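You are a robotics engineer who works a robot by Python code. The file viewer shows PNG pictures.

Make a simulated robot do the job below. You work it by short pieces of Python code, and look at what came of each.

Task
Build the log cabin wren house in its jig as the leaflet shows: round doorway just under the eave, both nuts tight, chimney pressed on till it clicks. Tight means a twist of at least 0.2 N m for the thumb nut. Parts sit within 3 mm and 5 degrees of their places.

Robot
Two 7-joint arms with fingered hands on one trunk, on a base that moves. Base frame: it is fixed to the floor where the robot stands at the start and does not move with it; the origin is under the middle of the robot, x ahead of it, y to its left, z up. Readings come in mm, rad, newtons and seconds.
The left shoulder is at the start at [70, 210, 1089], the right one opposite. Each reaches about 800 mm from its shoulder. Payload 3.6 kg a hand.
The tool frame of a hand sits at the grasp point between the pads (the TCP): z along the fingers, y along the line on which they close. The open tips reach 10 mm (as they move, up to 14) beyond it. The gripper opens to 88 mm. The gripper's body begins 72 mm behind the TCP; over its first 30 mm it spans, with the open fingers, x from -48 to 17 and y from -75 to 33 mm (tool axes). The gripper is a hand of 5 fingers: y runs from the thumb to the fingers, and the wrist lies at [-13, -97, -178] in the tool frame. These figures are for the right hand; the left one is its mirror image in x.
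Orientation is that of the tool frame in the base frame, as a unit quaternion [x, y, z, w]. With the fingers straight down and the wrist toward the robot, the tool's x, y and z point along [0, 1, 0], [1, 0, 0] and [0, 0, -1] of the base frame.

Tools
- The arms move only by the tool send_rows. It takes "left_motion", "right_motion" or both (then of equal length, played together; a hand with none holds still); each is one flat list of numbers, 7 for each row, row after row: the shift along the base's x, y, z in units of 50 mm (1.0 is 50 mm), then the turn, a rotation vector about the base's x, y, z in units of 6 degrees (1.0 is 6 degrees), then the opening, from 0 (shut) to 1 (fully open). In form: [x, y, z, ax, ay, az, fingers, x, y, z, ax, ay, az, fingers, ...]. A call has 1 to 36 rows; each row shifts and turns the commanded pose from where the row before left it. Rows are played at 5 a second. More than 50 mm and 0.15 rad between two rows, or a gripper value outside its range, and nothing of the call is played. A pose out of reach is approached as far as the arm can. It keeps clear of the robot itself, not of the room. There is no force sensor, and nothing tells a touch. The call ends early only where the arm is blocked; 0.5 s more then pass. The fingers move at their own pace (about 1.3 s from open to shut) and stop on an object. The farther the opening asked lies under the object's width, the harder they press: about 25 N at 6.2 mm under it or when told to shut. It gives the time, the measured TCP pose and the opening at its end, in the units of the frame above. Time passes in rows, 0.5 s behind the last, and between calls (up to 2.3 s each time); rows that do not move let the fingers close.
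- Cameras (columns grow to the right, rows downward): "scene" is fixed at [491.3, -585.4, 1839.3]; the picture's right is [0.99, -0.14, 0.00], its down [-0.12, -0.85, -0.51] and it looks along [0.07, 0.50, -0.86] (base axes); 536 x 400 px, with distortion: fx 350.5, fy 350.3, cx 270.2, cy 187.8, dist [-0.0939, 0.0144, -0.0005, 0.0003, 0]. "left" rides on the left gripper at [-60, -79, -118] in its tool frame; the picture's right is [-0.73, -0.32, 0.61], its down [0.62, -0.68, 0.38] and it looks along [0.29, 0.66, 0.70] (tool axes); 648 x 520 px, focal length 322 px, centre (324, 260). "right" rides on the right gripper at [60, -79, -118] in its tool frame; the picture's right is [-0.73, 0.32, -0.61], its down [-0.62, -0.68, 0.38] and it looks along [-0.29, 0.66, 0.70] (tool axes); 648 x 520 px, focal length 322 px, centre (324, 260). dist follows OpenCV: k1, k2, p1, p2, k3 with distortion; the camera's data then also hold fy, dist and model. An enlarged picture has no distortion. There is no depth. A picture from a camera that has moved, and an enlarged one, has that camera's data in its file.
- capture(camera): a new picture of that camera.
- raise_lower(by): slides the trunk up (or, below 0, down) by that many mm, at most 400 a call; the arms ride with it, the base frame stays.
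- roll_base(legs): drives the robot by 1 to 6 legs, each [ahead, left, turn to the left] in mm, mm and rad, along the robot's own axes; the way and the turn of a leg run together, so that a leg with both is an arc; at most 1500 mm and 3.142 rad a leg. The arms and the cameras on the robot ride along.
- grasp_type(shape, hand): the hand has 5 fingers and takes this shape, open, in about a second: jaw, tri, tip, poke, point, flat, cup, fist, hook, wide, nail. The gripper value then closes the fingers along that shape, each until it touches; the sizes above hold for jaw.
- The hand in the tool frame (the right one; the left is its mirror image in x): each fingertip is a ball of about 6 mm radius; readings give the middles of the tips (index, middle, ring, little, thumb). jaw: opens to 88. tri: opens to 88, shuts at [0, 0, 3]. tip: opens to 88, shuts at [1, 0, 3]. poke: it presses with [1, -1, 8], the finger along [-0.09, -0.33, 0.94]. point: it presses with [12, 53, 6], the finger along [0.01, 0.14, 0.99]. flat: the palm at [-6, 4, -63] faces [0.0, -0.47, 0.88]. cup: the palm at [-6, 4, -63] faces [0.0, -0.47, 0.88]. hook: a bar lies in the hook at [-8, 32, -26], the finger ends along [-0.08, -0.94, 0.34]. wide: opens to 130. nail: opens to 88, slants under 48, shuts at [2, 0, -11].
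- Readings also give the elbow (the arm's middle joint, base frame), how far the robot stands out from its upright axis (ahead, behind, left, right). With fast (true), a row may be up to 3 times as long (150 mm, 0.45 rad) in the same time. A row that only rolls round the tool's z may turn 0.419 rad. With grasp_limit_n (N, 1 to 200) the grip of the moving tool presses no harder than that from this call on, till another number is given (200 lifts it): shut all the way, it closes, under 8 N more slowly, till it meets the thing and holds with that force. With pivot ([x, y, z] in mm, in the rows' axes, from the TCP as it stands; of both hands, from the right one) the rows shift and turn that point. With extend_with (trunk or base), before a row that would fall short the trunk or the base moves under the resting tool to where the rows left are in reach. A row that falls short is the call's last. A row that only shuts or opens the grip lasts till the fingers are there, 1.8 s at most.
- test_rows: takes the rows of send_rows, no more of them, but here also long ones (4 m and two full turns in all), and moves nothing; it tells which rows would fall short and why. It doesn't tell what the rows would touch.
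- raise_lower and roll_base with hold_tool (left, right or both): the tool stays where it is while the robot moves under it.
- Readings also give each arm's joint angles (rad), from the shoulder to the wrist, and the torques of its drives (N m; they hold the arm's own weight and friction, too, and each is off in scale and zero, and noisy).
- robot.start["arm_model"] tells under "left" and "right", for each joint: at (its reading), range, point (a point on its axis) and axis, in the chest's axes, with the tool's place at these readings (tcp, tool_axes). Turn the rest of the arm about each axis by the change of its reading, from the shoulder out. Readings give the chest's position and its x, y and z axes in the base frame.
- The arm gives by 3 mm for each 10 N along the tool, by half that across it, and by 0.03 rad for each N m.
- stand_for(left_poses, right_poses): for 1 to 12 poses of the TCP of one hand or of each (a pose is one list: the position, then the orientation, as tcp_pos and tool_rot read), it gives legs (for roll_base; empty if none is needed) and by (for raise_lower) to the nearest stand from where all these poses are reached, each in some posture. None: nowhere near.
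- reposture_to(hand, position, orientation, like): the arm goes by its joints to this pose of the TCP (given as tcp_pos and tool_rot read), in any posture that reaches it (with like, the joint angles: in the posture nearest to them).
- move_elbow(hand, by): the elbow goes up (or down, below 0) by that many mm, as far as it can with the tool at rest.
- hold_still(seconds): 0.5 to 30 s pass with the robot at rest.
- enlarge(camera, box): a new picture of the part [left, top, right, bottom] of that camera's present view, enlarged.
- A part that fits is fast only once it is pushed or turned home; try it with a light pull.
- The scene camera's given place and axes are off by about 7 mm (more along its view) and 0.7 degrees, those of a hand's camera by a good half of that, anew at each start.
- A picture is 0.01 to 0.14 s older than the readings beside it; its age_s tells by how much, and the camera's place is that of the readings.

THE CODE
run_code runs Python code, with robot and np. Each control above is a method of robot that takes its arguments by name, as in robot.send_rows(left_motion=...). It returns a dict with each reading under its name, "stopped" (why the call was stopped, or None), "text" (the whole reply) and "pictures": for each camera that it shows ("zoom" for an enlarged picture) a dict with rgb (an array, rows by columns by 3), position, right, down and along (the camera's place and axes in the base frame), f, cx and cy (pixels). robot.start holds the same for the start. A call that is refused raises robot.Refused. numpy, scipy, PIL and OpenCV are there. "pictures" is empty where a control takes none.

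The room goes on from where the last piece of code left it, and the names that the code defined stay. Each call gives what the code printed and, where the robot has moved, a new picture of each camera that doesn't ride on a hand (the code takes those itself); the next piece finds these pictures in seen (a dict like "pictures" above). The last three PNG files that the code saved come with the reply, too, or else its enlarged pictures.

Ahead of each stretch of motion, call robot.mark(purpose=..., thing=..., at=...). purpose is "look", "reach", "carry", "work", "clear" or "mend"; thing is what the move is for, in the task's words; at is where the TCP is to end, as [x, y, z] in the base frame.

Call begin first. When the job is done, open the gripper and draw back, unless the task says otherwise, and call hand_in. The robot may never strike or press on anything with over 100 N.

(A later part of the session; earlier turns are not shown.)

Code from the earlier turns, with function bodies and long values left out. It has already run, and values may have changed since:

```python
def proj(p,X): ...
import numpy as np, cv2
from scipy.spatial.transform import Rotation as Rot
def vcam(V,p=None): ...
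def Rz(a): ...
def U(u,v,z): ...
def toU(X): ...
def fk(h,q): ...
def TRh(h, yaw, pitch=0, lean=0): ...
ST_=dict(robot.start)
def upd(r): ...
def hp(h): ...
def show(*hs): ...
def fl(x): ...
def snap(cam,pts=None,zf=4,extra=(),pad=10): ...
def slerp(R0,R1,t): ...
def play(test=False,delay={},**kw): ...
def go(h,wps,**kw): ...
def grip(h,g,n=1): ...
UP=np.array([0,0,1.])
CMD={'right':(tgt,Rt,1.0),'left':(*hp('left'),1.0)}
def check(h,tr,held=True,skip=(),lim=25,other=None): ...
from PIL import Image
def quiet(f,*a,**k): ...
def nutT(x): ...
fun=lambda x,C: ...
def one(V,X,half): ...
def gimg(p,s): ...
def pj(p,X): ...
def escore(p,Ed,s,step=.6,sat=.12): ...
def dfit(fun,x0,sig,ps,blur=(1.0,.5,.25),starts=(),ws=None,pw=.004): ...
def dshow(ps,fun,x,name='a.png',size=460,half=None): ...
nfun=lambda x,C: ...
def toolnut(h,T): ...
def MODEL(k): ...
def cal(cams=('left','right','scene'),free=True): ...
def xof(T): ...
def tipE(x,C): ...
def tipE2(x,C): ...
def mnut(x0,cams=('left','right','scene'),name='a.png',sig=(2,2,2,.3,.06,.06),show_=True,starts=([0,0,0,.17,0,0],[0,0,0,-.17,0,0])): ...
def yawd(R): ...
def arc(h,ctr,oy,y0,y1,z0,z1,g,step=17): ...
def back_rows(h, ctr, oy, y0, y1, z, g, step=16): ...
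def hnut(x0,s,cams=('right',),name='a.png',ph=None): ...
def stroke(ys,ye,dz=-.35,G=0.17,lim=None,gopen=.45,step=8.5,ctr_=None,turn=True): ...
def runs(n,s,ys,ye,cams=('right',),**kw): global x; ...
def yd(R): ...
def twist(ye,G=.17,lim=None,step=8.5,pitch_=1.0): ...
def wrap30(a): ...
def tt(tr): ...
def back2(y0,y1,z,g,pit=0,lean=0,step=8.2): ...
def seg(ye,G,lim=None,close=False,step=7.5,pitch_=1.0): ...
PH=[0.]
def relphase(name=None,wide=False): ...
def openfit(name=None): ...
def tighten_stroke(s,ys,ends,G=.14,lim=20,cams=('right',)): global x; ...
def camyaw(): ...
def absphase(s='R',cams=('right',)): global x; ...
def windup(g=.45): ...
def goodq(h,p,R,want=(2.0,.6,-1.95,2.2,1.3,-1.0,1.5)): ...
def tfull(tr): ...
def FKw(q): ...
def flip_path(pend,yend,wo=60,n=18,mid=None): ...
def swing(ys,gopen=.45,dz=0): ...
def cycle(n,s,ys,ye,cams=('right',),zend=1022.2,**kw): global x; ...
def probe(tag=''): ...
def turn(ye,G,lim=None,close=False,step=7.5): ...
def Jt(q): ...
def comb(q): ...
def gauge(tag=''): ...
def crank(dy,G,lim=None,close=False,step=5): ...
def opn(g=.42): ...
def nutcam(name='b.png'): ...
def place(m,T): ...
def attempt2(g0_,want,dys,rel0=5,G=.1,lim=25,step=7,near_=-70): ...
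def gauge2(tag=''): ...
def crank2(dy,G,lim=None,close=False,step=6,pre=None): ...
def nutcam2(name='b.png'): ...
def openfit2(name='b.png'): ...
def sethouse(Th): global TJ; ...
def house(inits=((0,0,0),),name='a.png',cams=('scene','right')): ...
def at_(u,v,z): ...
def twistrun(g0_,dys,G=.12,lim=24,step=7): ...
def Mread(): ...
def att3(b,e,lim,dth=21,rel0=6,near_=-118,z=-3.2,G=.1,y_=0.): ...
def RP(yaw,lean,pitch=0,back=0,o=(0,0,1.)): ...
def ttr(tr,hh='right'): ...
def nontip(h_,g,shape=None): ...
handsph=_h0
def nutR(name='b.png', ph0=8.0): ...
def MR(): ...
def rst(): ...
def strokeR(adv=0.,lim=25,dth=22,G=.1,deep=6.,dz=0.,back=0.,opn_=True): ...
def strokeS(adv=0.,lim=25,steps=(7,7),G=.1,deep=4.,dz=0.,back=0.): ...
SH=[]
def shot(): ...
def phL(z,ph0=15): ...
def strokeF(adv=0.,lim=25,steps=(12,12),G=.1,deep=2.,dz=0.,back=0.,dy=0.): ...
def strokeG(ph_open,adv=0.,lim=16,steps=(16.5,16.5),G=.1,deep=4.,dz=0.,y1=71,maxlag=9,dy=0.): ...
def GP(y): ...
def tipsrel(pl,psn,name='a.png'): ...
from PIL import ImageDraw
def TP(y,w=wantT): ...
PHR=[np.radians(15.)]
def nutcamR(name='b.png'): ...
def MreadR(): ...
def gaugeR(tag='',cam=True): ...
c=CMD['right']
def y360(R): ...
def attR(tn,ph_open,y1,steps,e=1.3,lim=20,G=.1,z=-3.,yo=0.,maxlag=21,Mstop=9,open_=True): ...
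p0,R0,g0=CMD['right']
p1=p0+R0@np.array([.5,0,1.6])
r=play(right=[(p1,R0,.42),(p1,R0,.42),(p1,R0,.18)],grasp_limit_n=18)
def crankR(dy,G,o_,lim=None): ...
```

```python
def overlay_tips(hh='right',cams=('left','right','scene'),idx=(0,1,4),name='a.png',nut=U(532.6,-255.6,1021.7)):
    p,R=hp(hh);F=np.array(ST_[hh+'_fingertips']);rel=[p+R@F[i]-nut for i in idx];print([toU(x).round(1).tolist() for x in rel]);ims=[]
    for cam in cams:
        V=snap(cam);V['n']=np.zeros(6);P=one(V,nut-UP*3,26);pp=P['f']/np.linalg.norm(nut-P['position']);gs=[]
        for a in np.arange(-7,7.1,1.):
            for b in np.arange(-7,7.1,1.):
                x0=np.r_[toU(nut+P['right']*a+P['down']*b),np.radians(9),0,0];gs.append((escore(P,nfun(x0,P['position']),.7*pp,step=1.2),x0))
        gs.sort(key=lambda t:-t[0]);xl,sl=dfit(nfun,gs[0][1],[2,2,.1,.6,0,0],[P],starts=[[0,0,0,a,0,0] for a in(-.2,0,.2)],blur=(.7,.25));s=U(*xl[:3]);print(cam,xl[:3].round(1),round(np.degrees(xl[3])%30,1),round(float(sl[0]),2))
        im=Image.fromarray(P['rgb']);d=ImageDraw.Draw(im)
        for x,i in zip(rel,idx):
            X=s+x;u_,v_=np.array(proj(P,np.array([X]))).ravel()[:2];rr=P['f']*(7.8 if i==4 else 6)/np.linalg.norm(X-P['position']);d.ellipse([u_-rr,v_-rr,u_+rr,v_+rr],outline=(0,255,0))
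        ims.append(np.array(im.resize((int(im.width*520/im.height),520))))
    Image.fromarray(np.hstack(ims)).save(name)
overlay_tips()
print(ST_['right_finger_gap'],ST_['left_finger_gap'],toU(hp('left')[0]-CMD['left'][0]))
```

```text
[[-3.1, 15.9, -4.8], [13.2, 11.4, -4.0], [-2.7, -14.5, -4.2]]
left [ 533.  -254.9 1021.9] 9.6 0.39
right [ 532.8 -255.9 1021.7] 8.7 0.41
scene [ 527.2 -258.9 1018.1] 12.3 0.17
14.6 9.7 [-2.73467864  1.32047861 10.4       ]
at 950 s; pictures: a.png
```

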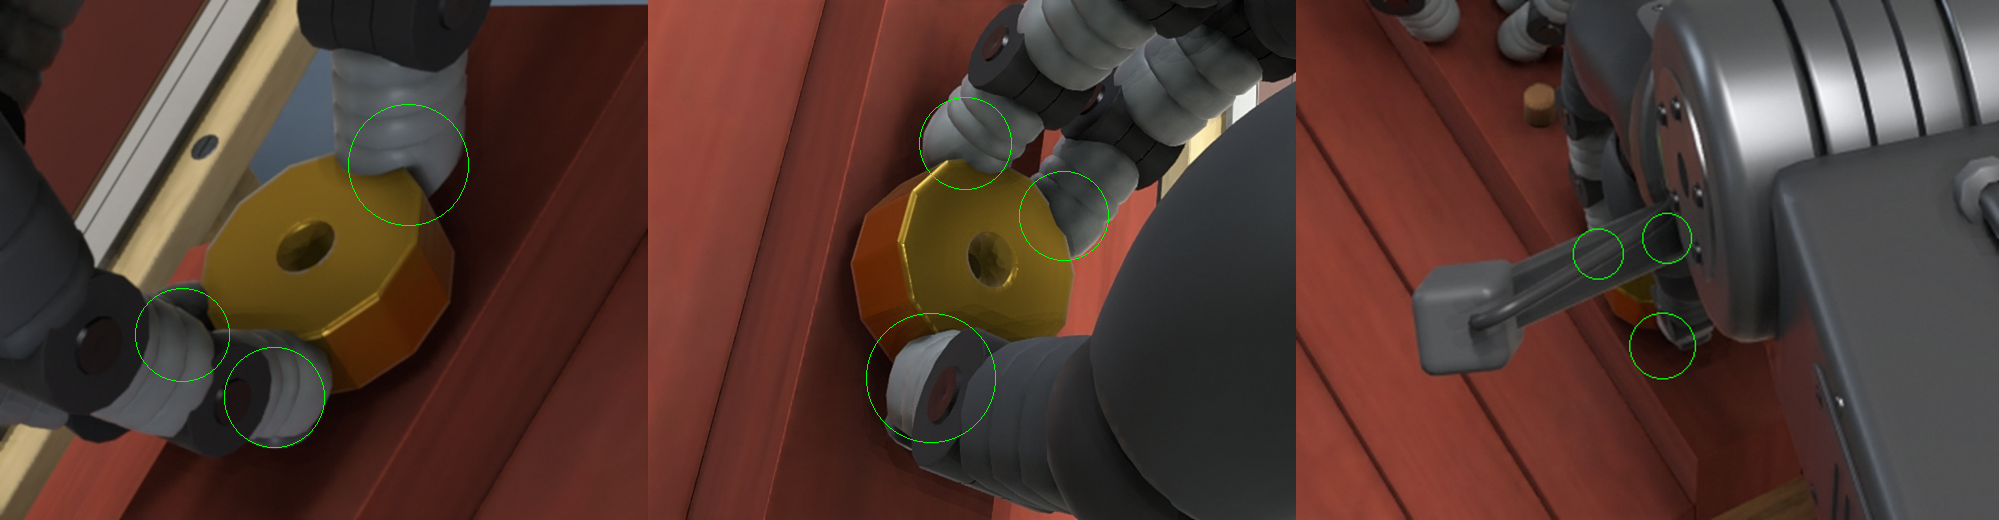

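```python
robot.mark(purpose='work',thing='thumb nut',at=fl(CMD['right'][0]));quiet(play,right=grip('right',.1),grasp_limit_n=24);g4=gaugeR('shut',cam=False)
F=g4['F']
if toU(hp('right')[0]-CMD['right'][0])[2]<9 and F[2,1]<-12.5:
    g5=crankR(-20,.1,(0,0,0))
print(phL(shot()));Image.fromarray(SH[-1]['rgb']).save('a.png')
```

```text
shut t 951 y 75 M 0.055 rel 0.0 abs 14.5 nut [0. 0. 0.] (0.00) x [ 6.1 -9.2  0.8] y [-1.   3.4 14. ] z [-1.6 -0.6 -9.9] err [-2.1  7.6 12.4] [-0.97, -2.21, -0.25]
(np.float64(25.4), array([ 532.5, -251.4, 1025.5]), 0.29)
at 951 s; pictures: scene, a.png
```

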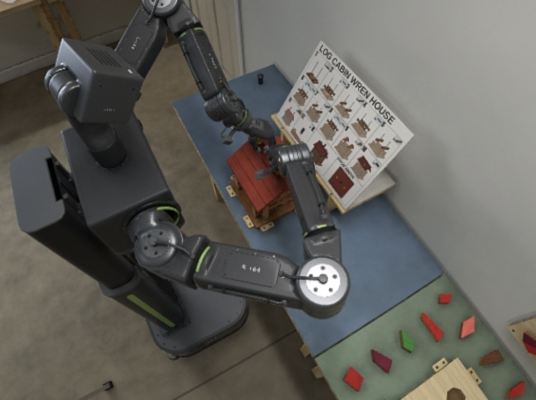

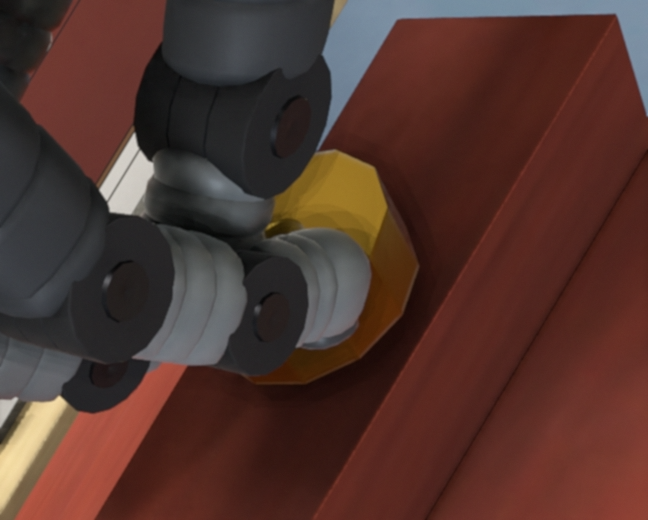

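```python
p0,R0,g0=CMD['right'];pC=U(525,-410,1035)
trR=go('right',[(p0+U(0,0,26),R0,.1,12),(p0+U(-2,-30,34),TRh('right',78),.3,42),(pC,TRh('right',88),.36,42)],rnd=6)
q0_,RL0,_=CMD['left'];R1=TRh('left',-50);pg=U(532.6,-255.8,1021.7)-R1@np.array([-1.3,0,-3.])+U(1.4,.3,-2.2)
trL=go('left',[(q0_+UP*14,RL0,.1,7),(q0_+UP*38,RL0,.15,20),(pg+UP*30,R1,.42,30)],rnd=8)
print(len(trR),len(trL),ttr(trR),ttr(trL,'left'))
for i in range(max(len(trR),len(trL)+4)):print(i,toU(trR[min(i,len(trR)-1)][0]).round(0),toU(trL[min(max(i-4,0),len(trL)-1)][0]).round(0))
robot.mark(purpose='reach',thing='thumb nut',at=fl(pg));r=play(right=trR,left=trL,delay={'left':4});show();print(r['stopped'])
Th=house([(0,0,0)]);sethouse(Th)
x2,ps_=mnut(np.r_[532.6,-255.8,1021.7,np.radians(20),0,0],cams=('right','left','scene'),name='b.png',sig=(2,2,1.5,.5,.01,.01),starts=([0,0,0,.2,0,0],[0,0,0,0,0,0],[0,0,0,-.2,0,0]))
```

```text
9 10 ok ok
0 [ 534. -257. 1021.] [ 535. -167. 1011.]
1 [ 534. -257. 1032.] [ 535. -167. 1011.]
2 [ 534. -262. 1042.] [ 535. -167. 1011.]
3 [ 533. -283. 1047.] [ 535. -167. 1011.]
4 [ 531. -316. 1045.] [ 535. -167. 1011.]
5 [ 528. -355. 1041.] [ 535. -167. 1018.]
6 [ 526. -386. 1038.] [ 535. -167. 1026.]
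7 [ 525. -404. 1036.] [ 535. -168. 1042.]
8 [ 525. -410. 1035.] [ 535. -184. 1045.]
9 [ 525. -410. 1035.] [ 535. -203. 1045.]
10 [ 525. -410. 1035.] [ 535. -221. 1046.]
11 [ 525. -410. 1035.] [ 535. -239. 1046.]
12 [ 525. -410. 1035.] [ 535. -251. 1046.]
13 [ 525. -410. 1035.] [ 535. -255. 1046.]
left 14 rows; err [-1.3 -1.2  8.3] [-0.13  0.09 -0.07] gap 36.0
right 14 rows; err [0.9 1.9 3.1] [-0.34  0.07  0.11] gap 29.8
{"left joints allow a turn about the tool's z of": [1.92, -1.745], "right joints allow a turn about the tool's z of": [1.396, -1.047]}
left [ 533.7 -255.8 1054.8] [-5.007e+01 -4.000e-02 -1.600e-01] gap 36.0 q [ 2.23  0.34 -2.08  2.12  1.37 -0.62  1.08]
right [ 525.9 -408.1 1038.1] [8.811e+01 3.400e-01 6.000e-02] gap 29.8 q [ 1.65  1.27 -1.57  2.08  2.08 -1.16 -0.81]
t 955.1 base [ 119.2 -198.9] 0.37 chest z 1190.7
None
[495] house [ 2.38 -0.62  1.25] yaw,tilt,roll [-0.05 -0.12  0.71]
  corners FR FL BR BL [[2.3, -0.3, -0.2], [2.5, -0.3, 2.3], [2.3, -0.5, 0.2], [2.5, -0.5, 2.7]]
  roof [9.0000e-02 9.7000e-01 1.8922e+02] yaw 89.87 tilt 0.25 roll -0.11 [178, 139, 177] [[-0.8, 0.1, 0.1], [-0.3, -0.3, -0.3]]
  nut top [ 534.8  -256.45 1021.69] phase 18.4 tilt [-0.1 -0.1] bottom-tip [  1.76   0.06 -11.11] gap to roof -1.74 sc [1.52, 1.52, 1.516, 1.516] in tool [ 0.57  1.17 33.11]
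at 955 s; pictures: scene, a.png, b.png
```

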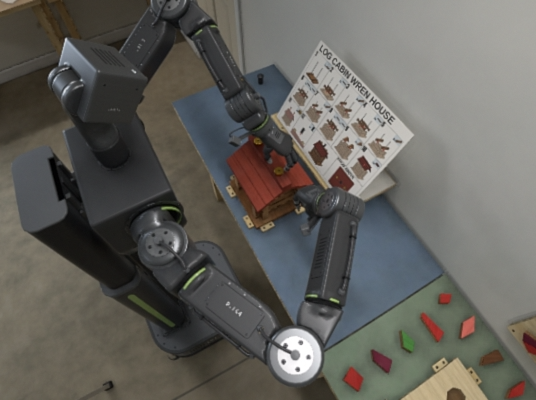

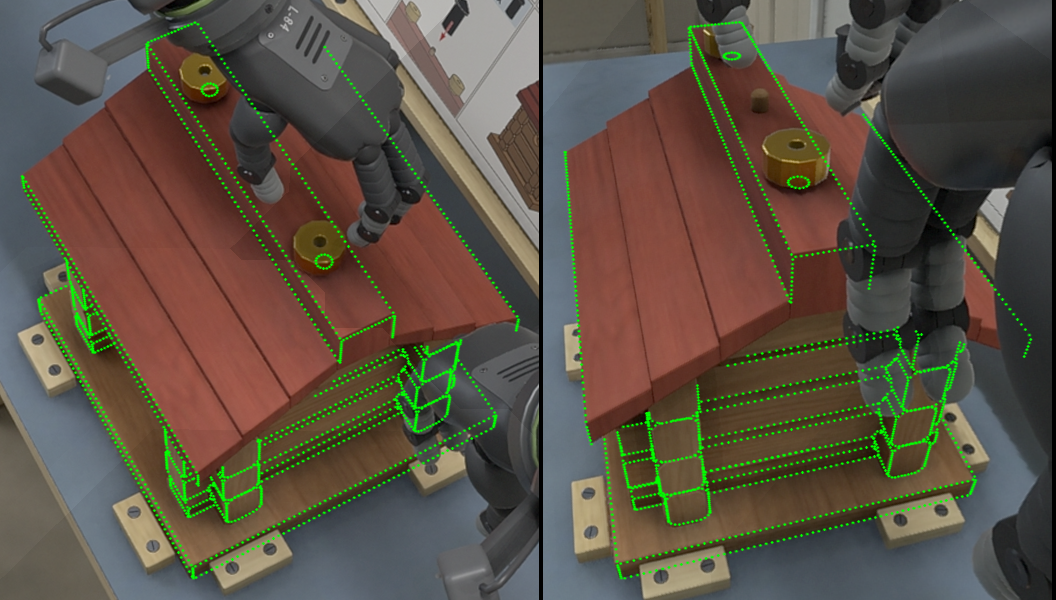

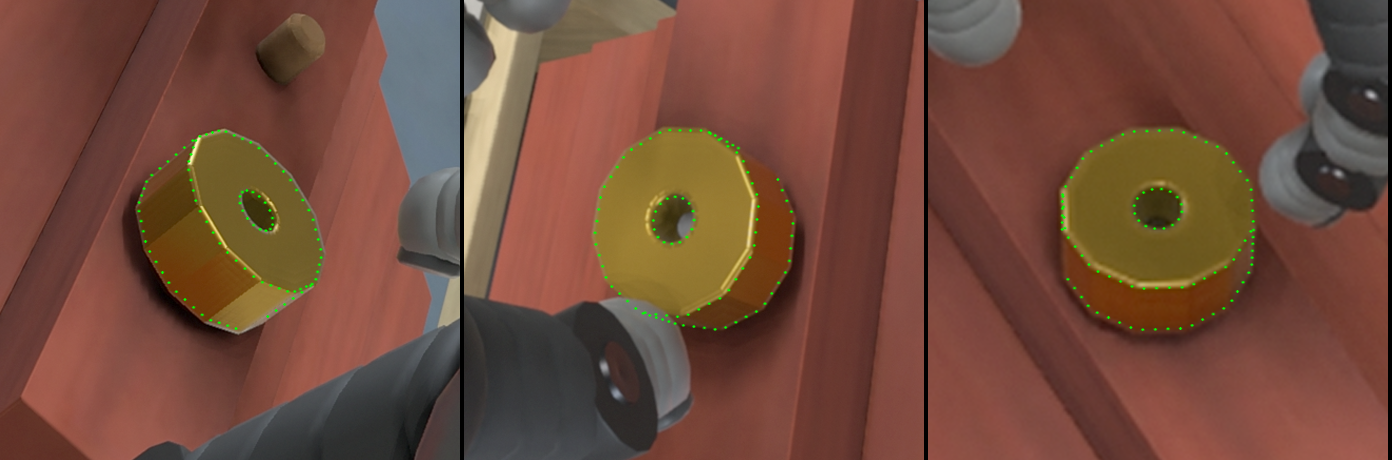

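```python
p,R=hp('left');CMD['left']=(p-U(-1.3,0,1.8),CMD['left'][1],CMD['left'][2])
R1=TRh('left',-46.6);pg=U(534.2,-256.3,1021.7)-R1@np.array([-1.3,0,-3.])+U(1.3,0,-1.8)
tr=go('left',[(pg+UP*14,R1,.42,14),(pg,R1,.42,10)],rnd=3)
robot.mark(purpose='reach',thing='thumb nut',at=fl(pg));r=play(left=tr);PH[0]=np.radians(5);g0_=gauge('open');print(toU(hp('left')[0]))
```

```text
left 4 rows; err [-2.   1.1  2. ] [-0.11 -0.02 -0.49] gap 36.0
{"left joints allow a turn about the tool's z of": [0.175, -1.745]}
open y -47 M -0.053 rel 6.7 abs 19.6 nut [-1.5  0.2 -1.8] (0.52) x [-6.7  6.8 -0.3] y [ 24.2  24.4 -25.6] z [3.5 3.3 1.4] gap 36.0
[ 534.45672079 -254.3242686  1018.9       ]
at 956 s; pictures: scene, b.png
```

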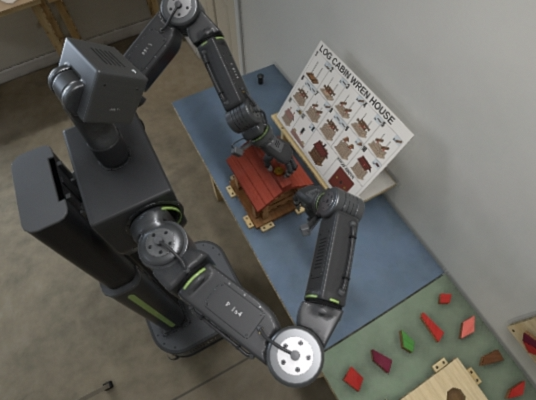

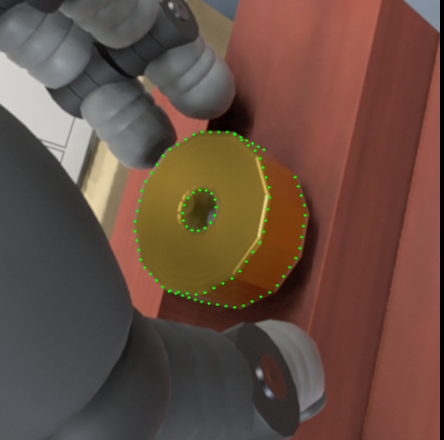

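```python
h='left'
def attL(b,y1,steps,e=1.3,lim=22,G=.12,z=-3.,yo=0.,maxlag=17,open_=True):
    p0,R0,g0=CMD[h];cN=p0+R0@np.array(b['tn']);y0=yd(R0);o_=np.array([-e,yo,z]);R1=TRh(h,y1);p1=cN-R1@o_
    def P(y):R=TRh(h,y);return (cN-R@o_,R,G)
    n=max(1,int(np.ceil(abs(y1-y0)/8.2)));tr=[(p0+(p1-p0)*i/n,slerp(R0,R1,i/n),.42) for i in range(1,n+1)]+[P(y1)]
    t=tt(tr+[P(y1-a) for a in np.linspace(0,sum(steps),14)[1:]])
    if t!='ok':print(t);return
    robot.mark(purpose='work',thing='thumb nut',at=fl(P(y1-sum(steps))[0]));a0=0;lag=0;ph=(b['ph']+y0-y1)%30;PH[0]=np.radians(ph);first=True
    for a in np.cumsum(steps):
        k=int(np.ceil((a-a0)/7.6));rows=(tr if first else [])+[P(y1-(a0+(a-a0)*i/k)) for i in range(1,k+1)]
        quiet(play,left=rows,**({'grasp_limit_n':lim} if first else {}));first=False;g=gauge();lag+=(g['ph']-ph+6)%30-6;ph=g['ph'];a0=a;print('    lag %.1f nut %.1f'%(lag,a-lag),'err',toU(hp(h)[0]-CMD[h][0]).round(1));F=g['F']
        if F[2,0]>1.8 or F[2,0]<-6.8 or g['sc']<.22 or lag>maxlag or F[:2,1].min()<10.5 or F[2,1]>-12:break
    if open_:g=opn();print('    abs change %.1f'%((b['ab']-g['ab']+5)%30-5))
    return g
g1=attL(g0_,-46.6,(15,15,15,15,15,15),maxlag=9)
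```

```text
y -62 M 0.091 rel 19.4 abs 17.5 nut [-2.8  0.9 -3.1] (0.38) x [-5.8  7.2 -4.1] y [ 15.9  14.2 -15.1] z [2.4 2.5 2.5] gap 18.7
    lag 12.7 nut 2.3 err [-1.8  2.   1.2]
open y -62 M -0.060 rel 19.9 abs 17.9 nut [-1.6  0.  -3.5] (0.51) x [-8.1  7.4  0.4] y [ 23.6  24.8 -24.4] z [3.3 2.8 1.3] gap 37.5
    abs change 1.7
at 960 s; pictures: scene, b.png
```

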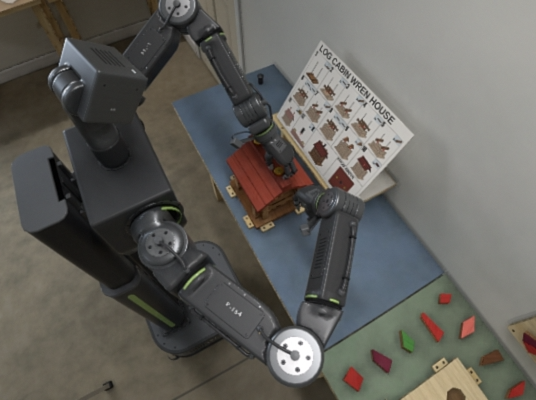

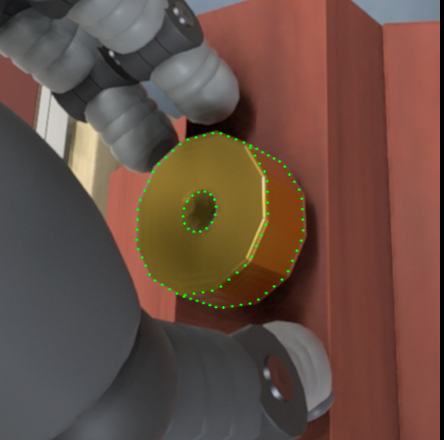

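```python
g2=attL(g1,-47,(22,),lim=23,G=.12)
```

```text
y -69 M 0.129 rel 25.7 abs 16.6 nut [-3.3  1.3 -2.9] (0.37) x [-6.8  7.9 -6. ] y [ 15.8  12.8 -15. ] z [3.  1.7 2. ] gap 18.0
    lag 20.4 nut 1.6 err [-1.4  2.4  1.9]
open y -69 M -0.074 rel 27.4 abs 18.0 nut [-2.3  0.1 -4.2] (0.53) x [-6.7  8.  -0.1] y [ 24.   23.9 -24.2] z [3.5 3.3 3.3] gap 37.6
    abs change -0.1
at 965 s; pictures: scene, b.png
```

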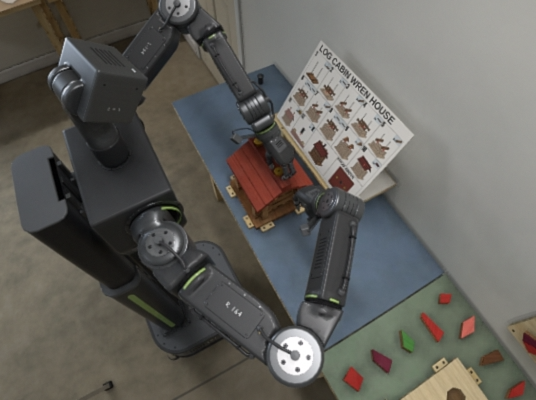

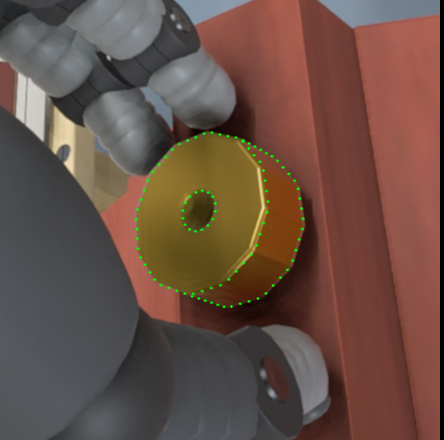

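```python
nc2=U(534.0,-256.2,1021.7)
def LP(y,lean,nut=nc2,depth=2.5,below=6.,off=U(1.3,-.5,-1.8)):
    R=TRh('left',y,0,lean);fw=R[:,2]*[1,1,0];fw/=np.linalg.norm(fw)
    return nut-UP*below+fw*depth-R@[0,0,3]+off,R
_h0=handsph;handsph=nontip;sh=ST_['left_shape'];ST_['left_shape']='tip';c=CMD['left']
for lean in(62,70):
  for y in(-35,-42,-55,-70,-80,-90):
    p,R=LP(y,lean,off=np.zeros(3));CMD['left']=(p,R,.25);print(lean,y,end=' ');check('left',[(p,R,.25)],skip=('n2','rodR','GR','P6','B4'),lim=45)
CMD['left']=c;ST_['left_shape']=sh;handsph=_h0
p0,R0,g0=CMD['left']
for lean in(62,70):
    pb_,Rb=LP(-42,lean)
    tr=go('left',[(p0+UP*32,R0,.42,20),(pb_+UP*26,Rb,.42,42),(pb_,Rb,.4,12)],rnd=4)
    for ye in(-74,-90):print(lean,ye,len(tr),ttr(tr+[(*LP(y,lean),.4) for y in np.arange(-50,ye-1,-8.)],'left')[:160])
Image.fromarray(SH[-1]['rgb']).save('a.png')
```

```text
62 -35 left clear: hand-n1 -1@0[13,-54,-121], hand-roof 1@0[35,-6,-40], hand-rodL 6@0[13,-54,-121], hand-rodR 20@0[-1,28,-16], hand-GL 42@0[29,-25,-95]
62 -42 left clear: hand-roof 3@0[22,-6,-40], hand-n1 4@0[13,-54,-121], hand-rodL 13@0[13,-54,-121], hand-rodR 20@0[-1,28,-16]
62 -55 left clear: hand-roof 10@0[0,-28,-15], hand-rodR 20@0[-1,28,-16], hand-n1 23@0[13,-54,-121], hand-rodL 33@0[13,-54,-121]
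62 -70 left clear: hand-roof 10@0[0,-28,-15], hand-rodR 20@0[-1,28,-16], hand-leaflet 43@0[13,-97,-178]
62 -80 left clear: hand-roof 10@0[0,-28,-15], hand-rodR 20@0[-1,28,-16], hand-leaflet 23@0[13,-97,-178]
62 -90 left clear: hand-leaflet 6@0[13,-97,-178], hand-roof 10@0[0,-28,-15], hand-rodR 20@0[-1,28,-16]
70 -35 left clear: hand-n1 -16@0[13,-54,-121], hand-rodL -6@0[13,-54,-121], hand-roof -5@0[13,-97,-178], hand-rodR 20@0[-1,28,-16], hand-GL 28@0[29,-38,-100]
70 -42 left clear: hand-n1 -7@0[13,-54,-121], hand-roof -3@0[13,-54,-121], hand-rodL 4@0[13,-54,-121], hand-rodR 20@0[-1,28,-16], hand-GL 31@0[13,-54,-121]
70 -55 left clear: hand-roof 8@0[0,-28,-15], hand-n1 17@0[13,-54,-121], hand-rodR 20@0[-1,28,-16], hand-rodL 28@0[13,-54,-121], hand-GL 45@0[13,-54,-121]
70 -70 left clear: hand-roof 8@0[0,-28,-15], hand-rodR 20@0[-1,28,-16], hand-leaflet 24@0[13,-97,-178]
70 -80 left clear: hand-leaflet 3@0[13,-97,-178], hand-roof 8@0[0,-28,-15], hand-rodR 20@0[-1,28,-16]
70 -90 left clear: hand-leaflet -13@0[13,-97,-178], hand-roof 8@0[0,-28,-15], hand-rodR 20@0[-1,28,-16]
62 -74 15 ok
62 -90 15 ok
70 -74 16 ok
70 -90 16 left hand would fall short: row 22 (row 22: joint 5, 6 at its end (1 is at the shoulder); short by 1.0 mm and 0.122 rad; no clear posture reaches the last pose
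at 965 s; pictures: scene, a.png
```

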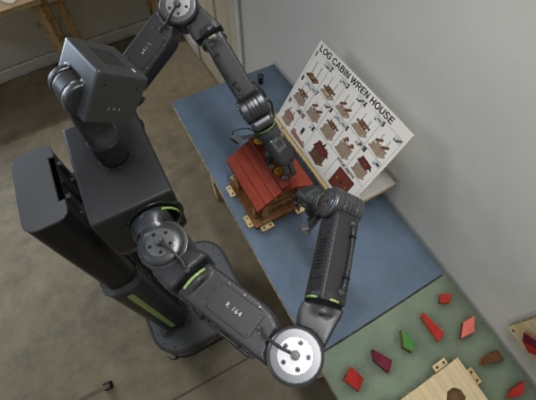

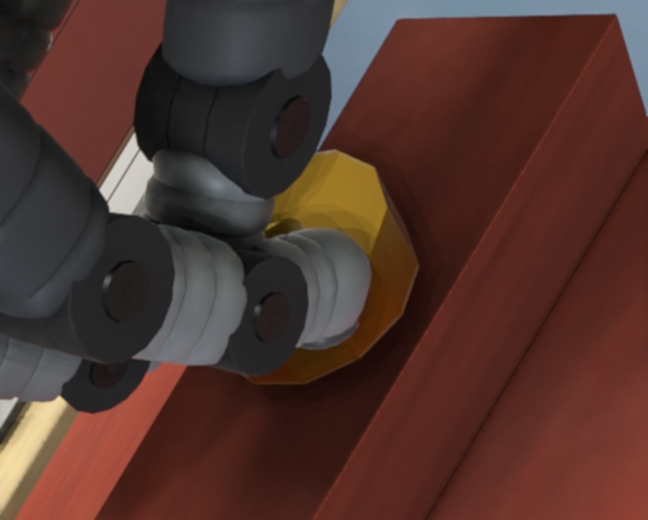

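```python
LL=65;pb_,Rb=LP(-54,LL,depth=1.8)
robot.mark(purpose='reach',thing='thumb nut',at=fl(pb_))
r=play(left=go('left',[(p0+UP*32,R0,.5,20)]));r=upd(robot.grasp_type(shape='tip',hand='left'));c=CMD['left'];CMD['left']=(c[0],c[1],1.)
tr=go('left',[(pb_+UP*28,Rb,.45,42),(pb_+UP*1.5,Rb,.42,12)],rnd=4);check('left',tr)
if ttr(tr,'left')=='ok':r=play(left=tr);show('left')
def overlayL(nut=nc2,cams=('right','scene','left'),name='a.png',ph0=18):
    p,R=hp('left');F=np.array(ST_['left_fingertips']);idx=(0,4);rel=[p+R@F[i]-nut for i in idx];print([toU(x).round(1).tolist() for x in rel]);ims=[]
    for cam in cams:
        V=snap(cam);V['n']=np.zeros(6);P=one(V,nut-UP*3,28);pp=P['f']/np.linalg.norm(nut-P['position']);gs=[]
        for a in np.arange(-7,7.1,1.):
            for b in np.arange(-7,7.1,1.):
                x0=np.r_[toU(nut+P['right']*a+P['down']*b),np.radians(ph0),0,0];gs.append((escore(P,nfun(x0,P['position']),.7*pp,step=1.2),x0))
        gs.sort(key=lambda t:-t[0]);xl,sl=dfit(nfun,gs[0][1],[2,2,.1,.6,0,0],[P],starts=[[0,0,0,a,0,0] for a in(-.2,0,.2)],blur=(.7,.25));s=U(*xl[:3]);print(cam,xl[:3].round(1),round(np.degrees(xl[3])%30,1),round(float(sl[0]),2))
        im=Image.fromarray(P['rgb']);d=ImageDraw.Draw(im)
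        for x,i in zip(rel,idx):
            X=s+x;u_,v_=np.array(proj(P,np.array([X]))).ravel()[:2];rr=P['f']*(7.8 if i==4 else 6)/np.linalg.norm(X-P['position']);d.ellipse([u_-rr,v_-rr,u_+rr,v_+rr],outline=(0,255,0))
        ims.append(np.array(im.resize((int(im.width*500/im.height),500))))
    Image.fromarray(np.hstack(ims)).save(name)
overlayL();print(ST_['left_fingertips'],ST_['left_joint torques'])
```

```text
left 4 rows; err [-1.3  1.3  1.7] [-0.    0.11 -0.42] gap 43.0
{"left joints allow a turn about the tool's z of": [1.571, 0.0]}
left clear: hand-roof 1@13[0,-19,3], hand-n2 1@13[-1,19,3], hand-rodR 14@13[-1,19,3], hand-n1 20@13[13,-54,-121]
left 14 rows; err [-1.6  2.   1.3] [-0.08  0.18 -0.19] gap 37.4
{"left joints allow a turn about the tool's z of": [1.047, -1.92]}
left [ 534.4 -254.2 1018. ] [-5.419e+01  4.000e-02 -6.519e+01] gap 37.4 q [ 1.26  0.6  -1.5   1.67  2.47 -0.78 -0.03]
t 970.3 base [ 119.2 -198.9] 0.37 chest z 1192.3
[[12.6, -19.9, -5.1], [-15.4, 21.2, -4.6]]
right [ 534.3 -256.4 1021.4] 16.3 0.48
scene [ 533.4 -256.5 1021.2] 17.5 0.58
left [ 534.2 -256.4 1021.3] 17.4 0.53
[[0.0, 24.9, 3.2], [7.8, -2.5, -38.8], [20.9, -5.9, -46.0], [30.2, -7.1, -51.2], [0.2, -24.8, 1.8]] [11.74, 0.83, 6.28, 0.89, 0.55, 0.21, 0.22]
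at 970 s; pictures: scene, a.png
```

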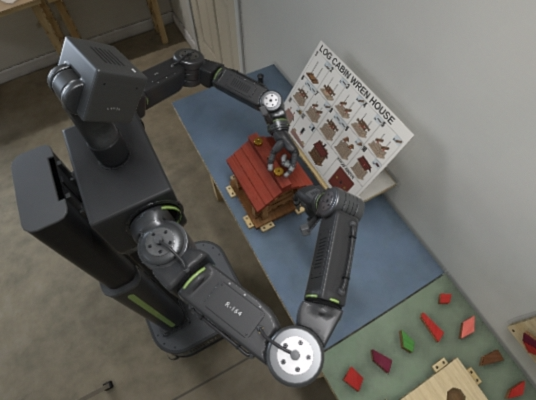

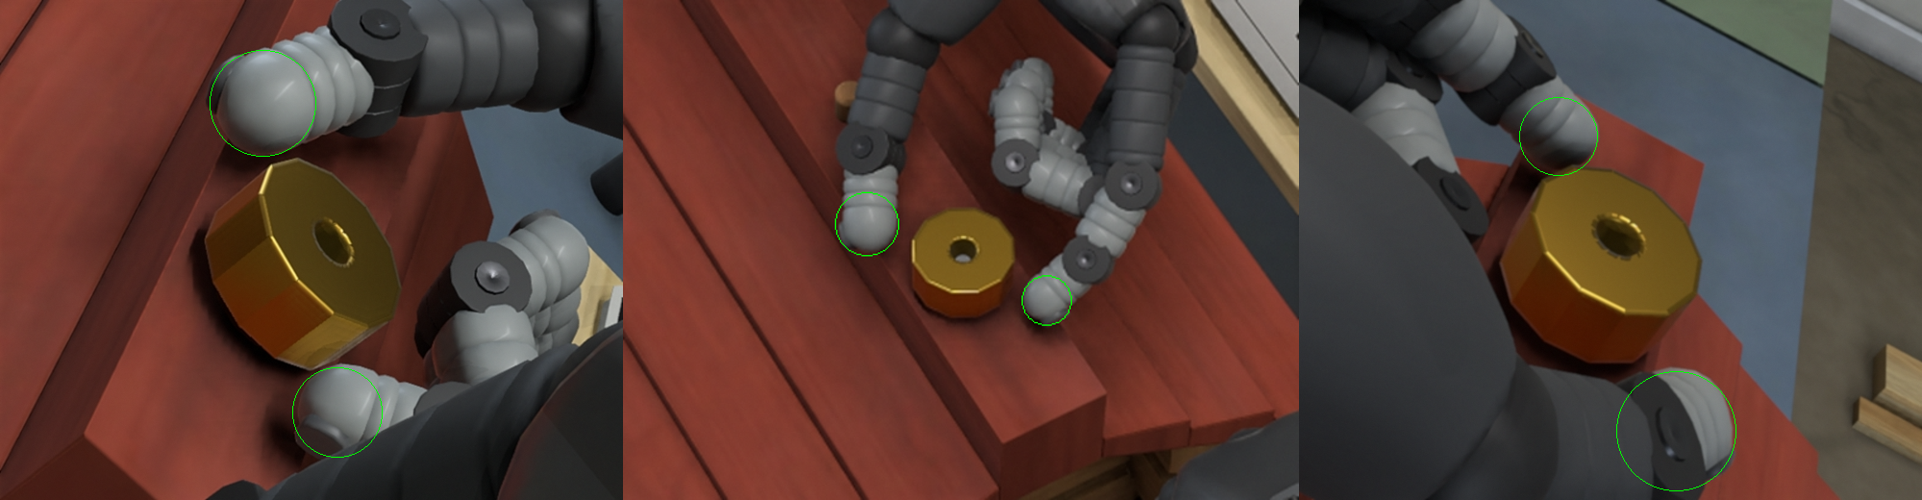

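```python
VR=snap('right');VR['n']=np.zeros(6);cc=np.array(proj(vcam(VR),np.array([nc2-UP*4]))).ravel()[:2];BOXR=[int(cc[0]-62),int(cc[1]-50),int(cc[0]+62),int(cc[1]+50)]
def shotR(box=None):SH.append(robot.enlarge(camera='right',box=box or BOXR)['pictures']['zoom']);return SH[-1]
def phR(z,ph0=15,c0=nc2):
    P=vcam(VR,z);pp=P['f']/np.linalg.norm(c0-P['position']);gs=[]
    for a in np.arange(-8,8.1,1.):
        for b in np.arange(-8,8.1,1.):
            x0=np.r_[toU(c0+P['right']*a+P['down']*b),np.radians(ph0),0,0];gs.append((escore(P,nfun(x0,P['position']),.7*pp,step=1.2),x0))
    gs.sort(key=lambda t:-t[0]);xl,sl=dfit(nfun,gs[0][1],[2,2,.6,.6,0,0],[P],starts=[[0,0,0,a,0,0] for a in(-.2,-.07,.07,.2)],blur=(.7,.25))
    return round(float(np.degrees(xl[3])%30),1),xl[:3].round(1),round(float(sl[0]),2)
def rdL(tag=''):
    F=np.array(ST_['left_fingertips']);e=toU(hp('left')[0]-CMD['left'][0]);ph,X,sc=phR(shotR());print(tag,'t %.1f y %.0f ph %.1f'%(ST_['time_s'],yd(CMD['left'][1]),ph),X,sc,F[[0,4]].tolist(),'tq',ST_['left_joint torques'][3:],'err',e.round(1));return F,e,ph,X
SH.clear();rdL('open')
p0,R0,g0=CMD['left'];fw=R0[:,2]*[1,1,0];fw/=np.linalg.norm(fw);p1=p0+fw*1.2+R0[:,1]*1.0-UP*1.3
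robot.mark(purpose='work',thing='thumb nut',at=fl(p1));quiet(play,left=[(p1,R0,.38),(p1,R0,.12)],grasp_limit_n=7.5);F,e,ph,X=rdL('7N')
if np.linalg.norm(X-[534.3,-256.4,1021.4])<2.5 and F[0,1]-F[4,1]>25:
    quiet(play,left=[(p1,R0,.11)],grasp_limit_n=15);F,e,ph,X=rdL('15N')
Image.fromarray(np.hstack([z['rgb'] for z in SH])).save('a.png')
```

```text
open t 970.3 y -54 ph 15.9 [ 533.9 -257.8 1022.3] 0.5 [[0.0, 24.9, 3.2], [0.2, -24.8, 1.8]] tq [0.89, 0.55, 0.21, 0.22] err [-1.6  2.   1.3]
7N t 971.7 y -54 ph 16.5 [ 534.2 -256.9 1022.2] 0.48 [[0.3, 16.2, 2.6], [-0.8, -17.2, 1.5]] tq [0.47, 0.63, 0.35, 0.17] err [-1.6  2.1  1.4]
15N t 972.5 y -54 ph 16.9 [ 534.2 -256.6 1022.1] 0.48 [[0.3, 16.2, 2.6], [-0.8, -17.2, 1.5]] tq [0.28, 0.51, 0.37, 0.19] err [-1.6  2.2  1.7]
at 973 s; pictures: scene, a.png
```

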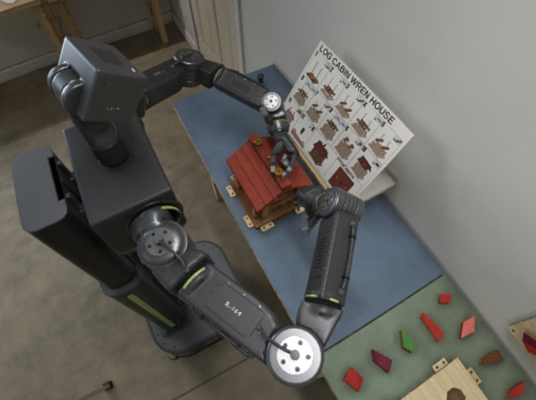

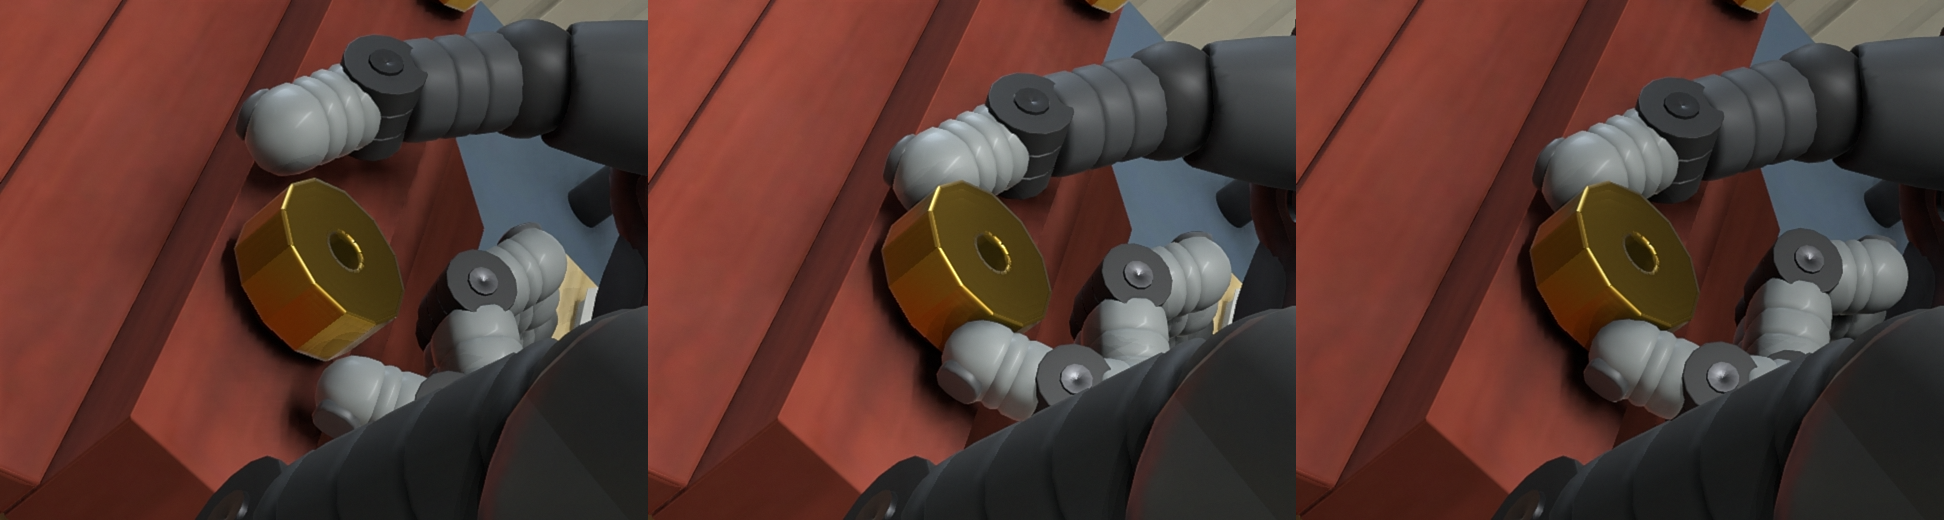

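```python
def twistL(steps,lim=None,G=.11,deep=2.,maxlag=17,ph=None,X0=np.array([534.2,-256.6,1022.1])):
    p0,R0,g0=CMD['left'];fw=R0[:,2]*[1,1,0];fw/=np.linalg.norm(fw);c=p0+R0@[0,0,3]-fw*deep
    def rot(a):D=Rz(np.radians(-a));return c+D@(p0-c),D@R0,G
    robot.mark(purpose='work',thing='thumb nut',at=fl(rot(sum(steps))[0]));a0=0;lag=0;first=True
    for a in np.cumsum(steps):
        k=int(np.ceil((a-a0)/8.3));rows=([rot(0)] if first and lim else [])+[rot(a0+(a-a0)*i/k) for i in range(1,k+1)]
        if ttr(rows,'left')!='ok':print('reach');break
        quiet(play,left=rows,**({'grasp_limit_n':lim} if first and lim else {}));first=False;F,e,p2,X=rdL();lag+=(p2-ph+(a-a0)+7)%30-7;ph=p2;a0=a;print('     lag %.1f nut %.1f'%(lag,a-lag))
        if lag>maxlag or F[0,1]-F[4,1]<27 or abs(F[4,0])>4.5 or abs(F[0,0])>4.5 or np.linalg.norm(X-X0)>4:break
    return ph,lag
SH.clear();ph,lag=twistL((8,8),lim=19,ph=16.7)
Image.fromarray(np.hstack([z['rgb'] for z in SH])).save('a.png')
```

```text
t 973.5 y -62 ph 16.6 [ 534.1 -256.6 1022.3] 0.5 [[-0.5, 14.8, 1.5], [-1.2, -17.0, 2.2]] tq [-0.22, 0.61, 0.18, 0.15] err [-1.8  1.3  1.5]
     lag 7.9 nut 0.1
 t 974.2 y -70 ph 15.9 [ 534.7 -256.6 1022.5] 0.4 [[-2.9, 14.8, 3.5], [-1.1, -15.4, 2.3]] tq [-0.2, 1.18, 0.44, 0.15] err [-3.  -0.1  0.5]
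     lag 15.2 nut 0.8
at 974 s; pictures: scene, a.png
```

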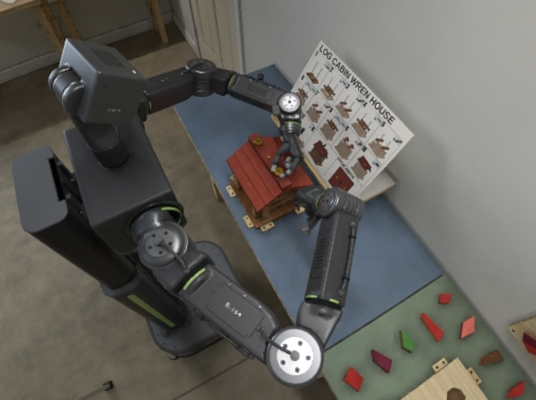

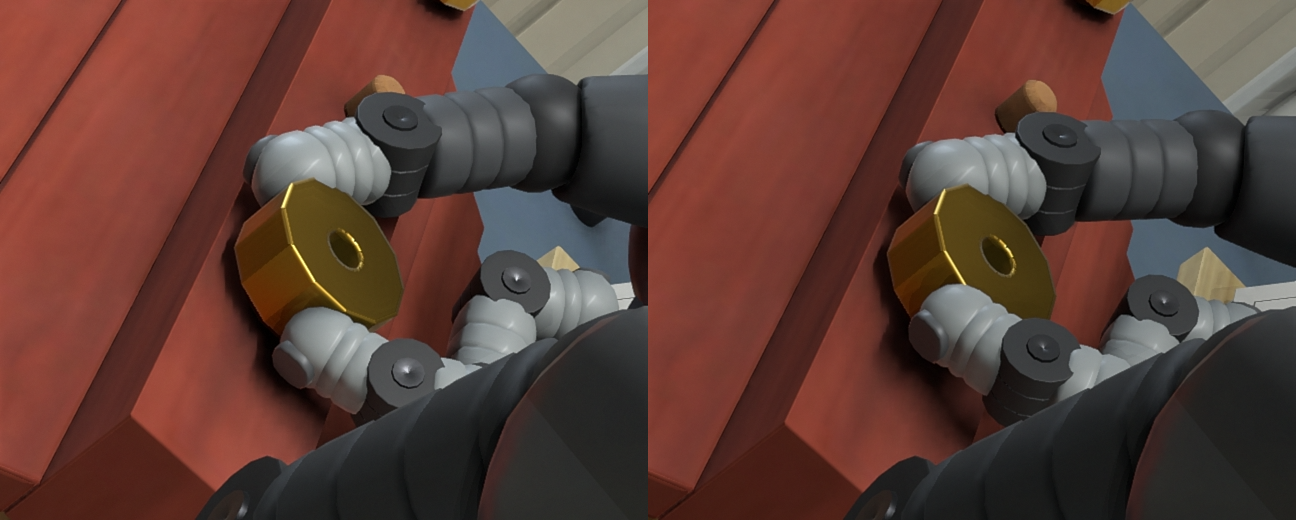

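```python
robot.mark(purpose='work',thing='thumb nut',at=fl(CMD['left'][0]));s_cl=dict(ST_);quiet(play,left=grip('left',.4));SH.clear();F,e,ph,X=rdL('open')
q=np.array(s_cl['left_joint angles']);a,b,P,Ax=fk('left',q);J=np.array([np.cross(Ax,a-P)@b[:,k]/1000 for k in(0,1,2)]).T;dq=np.array(s_cl['left_joint torques'])-np.array(ST_['left_joint torques'])
Aw=np.c_[J,Ax@[0,0,-1]];w=np.array([1,1,1,1,3,4,12.]);print(dq,np.linalg.lstsq(Aw*w[:,None],dq*w,rcond=None)[0].round(2));print(Aw.round(3))
overlayL(cams=('right','scene'),ph0=16)
```

```text
open t 976.0 y -70 ph 16.9 [ 535.2 -257.5 1022.9] 0.48 [[-0.2, 22.8, 3.2], [-0.3, -24.5, 1.6]] tq [0.77, 0.79, 0.09, 0.19] err [-2.1  0.3  2.9]
[ 1.39  0.46  1.69 -0.97  0.39  0.35 -0.04] [-0.95  1.48 -4.69  0.34]
[[-0.24   0.061 -0.29  -0.   ]
 [ 0.233 -0.268 -0.298 -0.948]
 [-0.286  0.1   -0.272 -0.289]
 [-0.245 -0.039  0.275  0.957]
 [-0.192  0.023 -0.026 -0.038]
 [ 0.032  0.177 -0.094 -0.935]
 [-0.03   0.01  -0.008 -0.335]]
[[4.7, -23.8, -4.4], [-10.2, 21.1, -4.0]]
right [ 535.6 -256.2 1022. ] 15.6 0.46
scene [ 534.3 -256.9 1021.7] 17.7 0.58
at 976 s; pictures: scene, a.png
```

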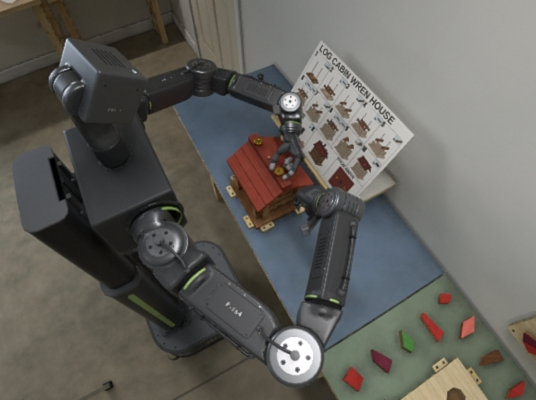

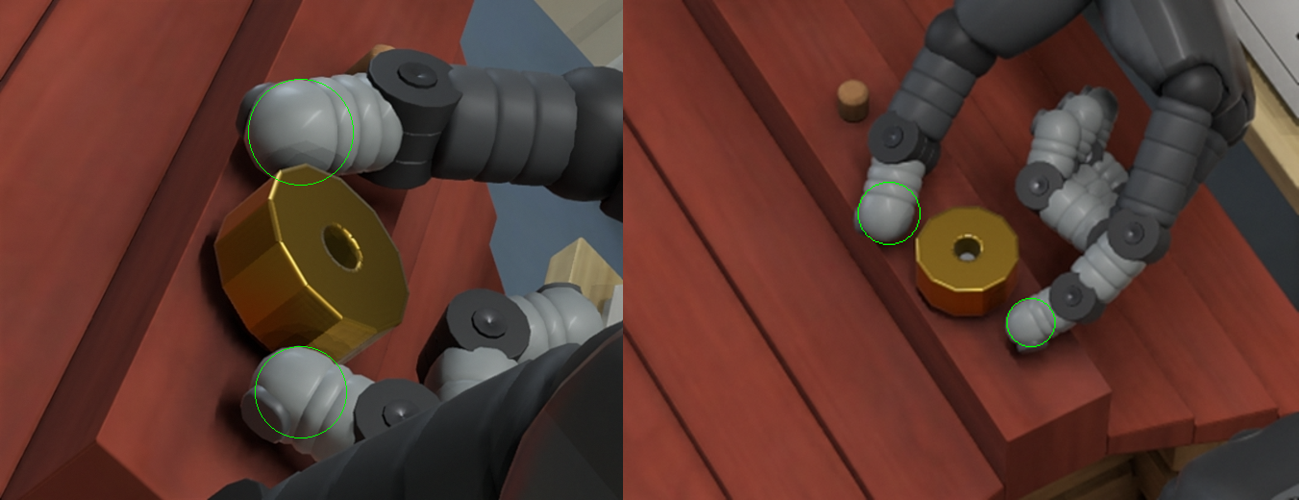

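```python
nc2=U(534.9,-256.5,1021.7)
def relL(nut):
    p,R=hp('left');F=np.array(ST_['left_fingertips']);m=p+R@[0,0,2.6]-nut;fw=R[:,2]*[1,1,0];fw/=np.linalg.norm(fw);return np.array([m@fw,m@R[:,1],m[2]]).round(2)
p0,R0,g0=CMD['left'];p1,R1=LP(-50.5,LL,nut=nc2,depth=.6,below=5.8,off=U(1.8,-1.4,-2.));p1=p1+R1[:,1]*.3
tr=[(p0+(p1-p0)*f,slerp(R0,R1,f),.4) for f in(1/3,2/3,1)];print(ttr(tr,'left'))
robot.mark(purpose='work',thing='thumb nut',at=fl(p1));quiet(play,left=tr);SH.clear();F,e,ph,X=rdL('open');print('depth,y,height',relL(nc2))
overlayL(nut=nc2,cams=('right','scene','left'),ph0=16)
```

```text
ok
open t 977.3 y -50 ph 16.5 [ 535.3 -257.5 1022.7] 0.51 [[-0.2, 22.8, 3.2], [-0.3, -24.5, 1.6]] tq [1.11, 0.51, 0.27, 0.22] err [-1.4  1.3  1.3]
depth,y,height [-0.02  0.6  -6.29]
[[14.4, -18.5, -6.3], [-14.5, 19.0, -5.6]]
right [ 535.6 -256.2 1022. ] 16.7 0.49
scene [ 534.5 -256.6 1021.2] 17.7 0.58
left [ 533.3 -257.  1022.5] 17.3 0.54
at 977 s; pictures: scene, a.png
```

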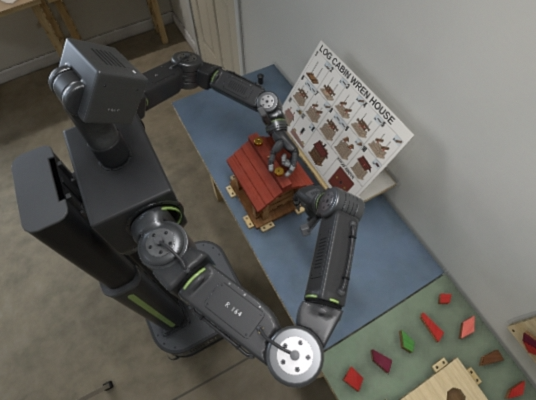

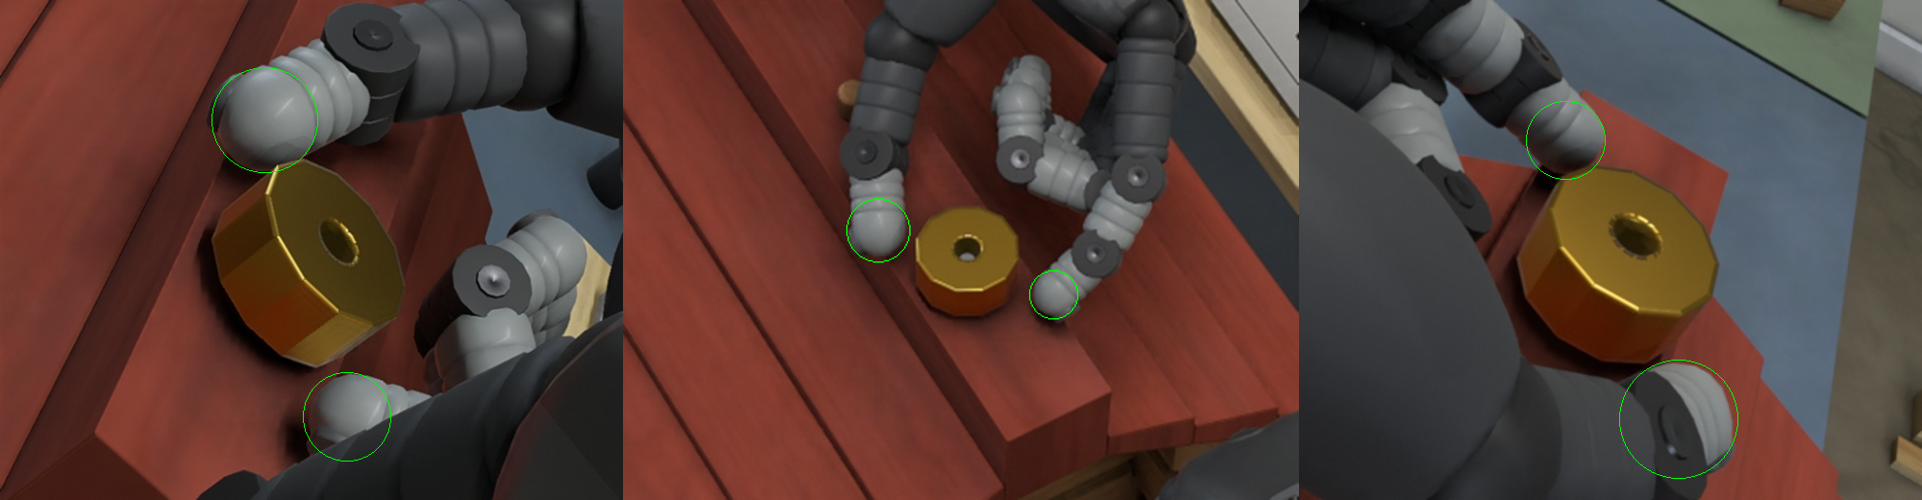

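```python
p0,R0,g0=CMD['left'];fw=R0[:,2]*[1,1,0];fw/=np.linalg.norm(fw);p1=p0+fw*.8+UP*.3;X0=X.copy();SH.clear()
robot.mark(purpose='work',thing='thumb nut',at=fl(p1));quiet(play,left=[(p1,R0,.12)],grasp_limit_n=7.5)
quiet(play,left=[(p1,R0,.08)],grasp_limit_n=30);F,e,ph,X=rdL('30N');print(relL(nc2))
if np.linalg.norm(X-X0)<2.2 and F[0,1]-F[4,1]>27:
    ph,lag=twistL((8,),G=.08,deep=.5,ph=ph,X0=X0);print(relL(nc2))
Image.fromarray(np.hstack([z['rgb'] for z in SH])).save('a.png')
```

```text
30N t 979.4 y -50 ph 16.4 [ 535.2 -257.2 1022.3] 0.49 [[0.2, 14.5, 2.8], [-0.1, -16.6, 2.6]] tq [0.66, 0.59, 0.29, 0.2] err [0.2 2.1 1.1]
[-0.94  0.99 -6.19]
 t 980.2 y -58 ph 15.7 [ 535.1 -257.  1022.5] 0.5 [[0.2, 13.5, 3.5], [-1.7, -17.2, 1.9]] tq [1.8, 0.96, 0.0, 0.23] err [0.5 2.4 0.5]
     lag 7.3 nut 0.7
[-1.51  0.82 -6.79]
at 980 s; pictures: scene, a.png
```

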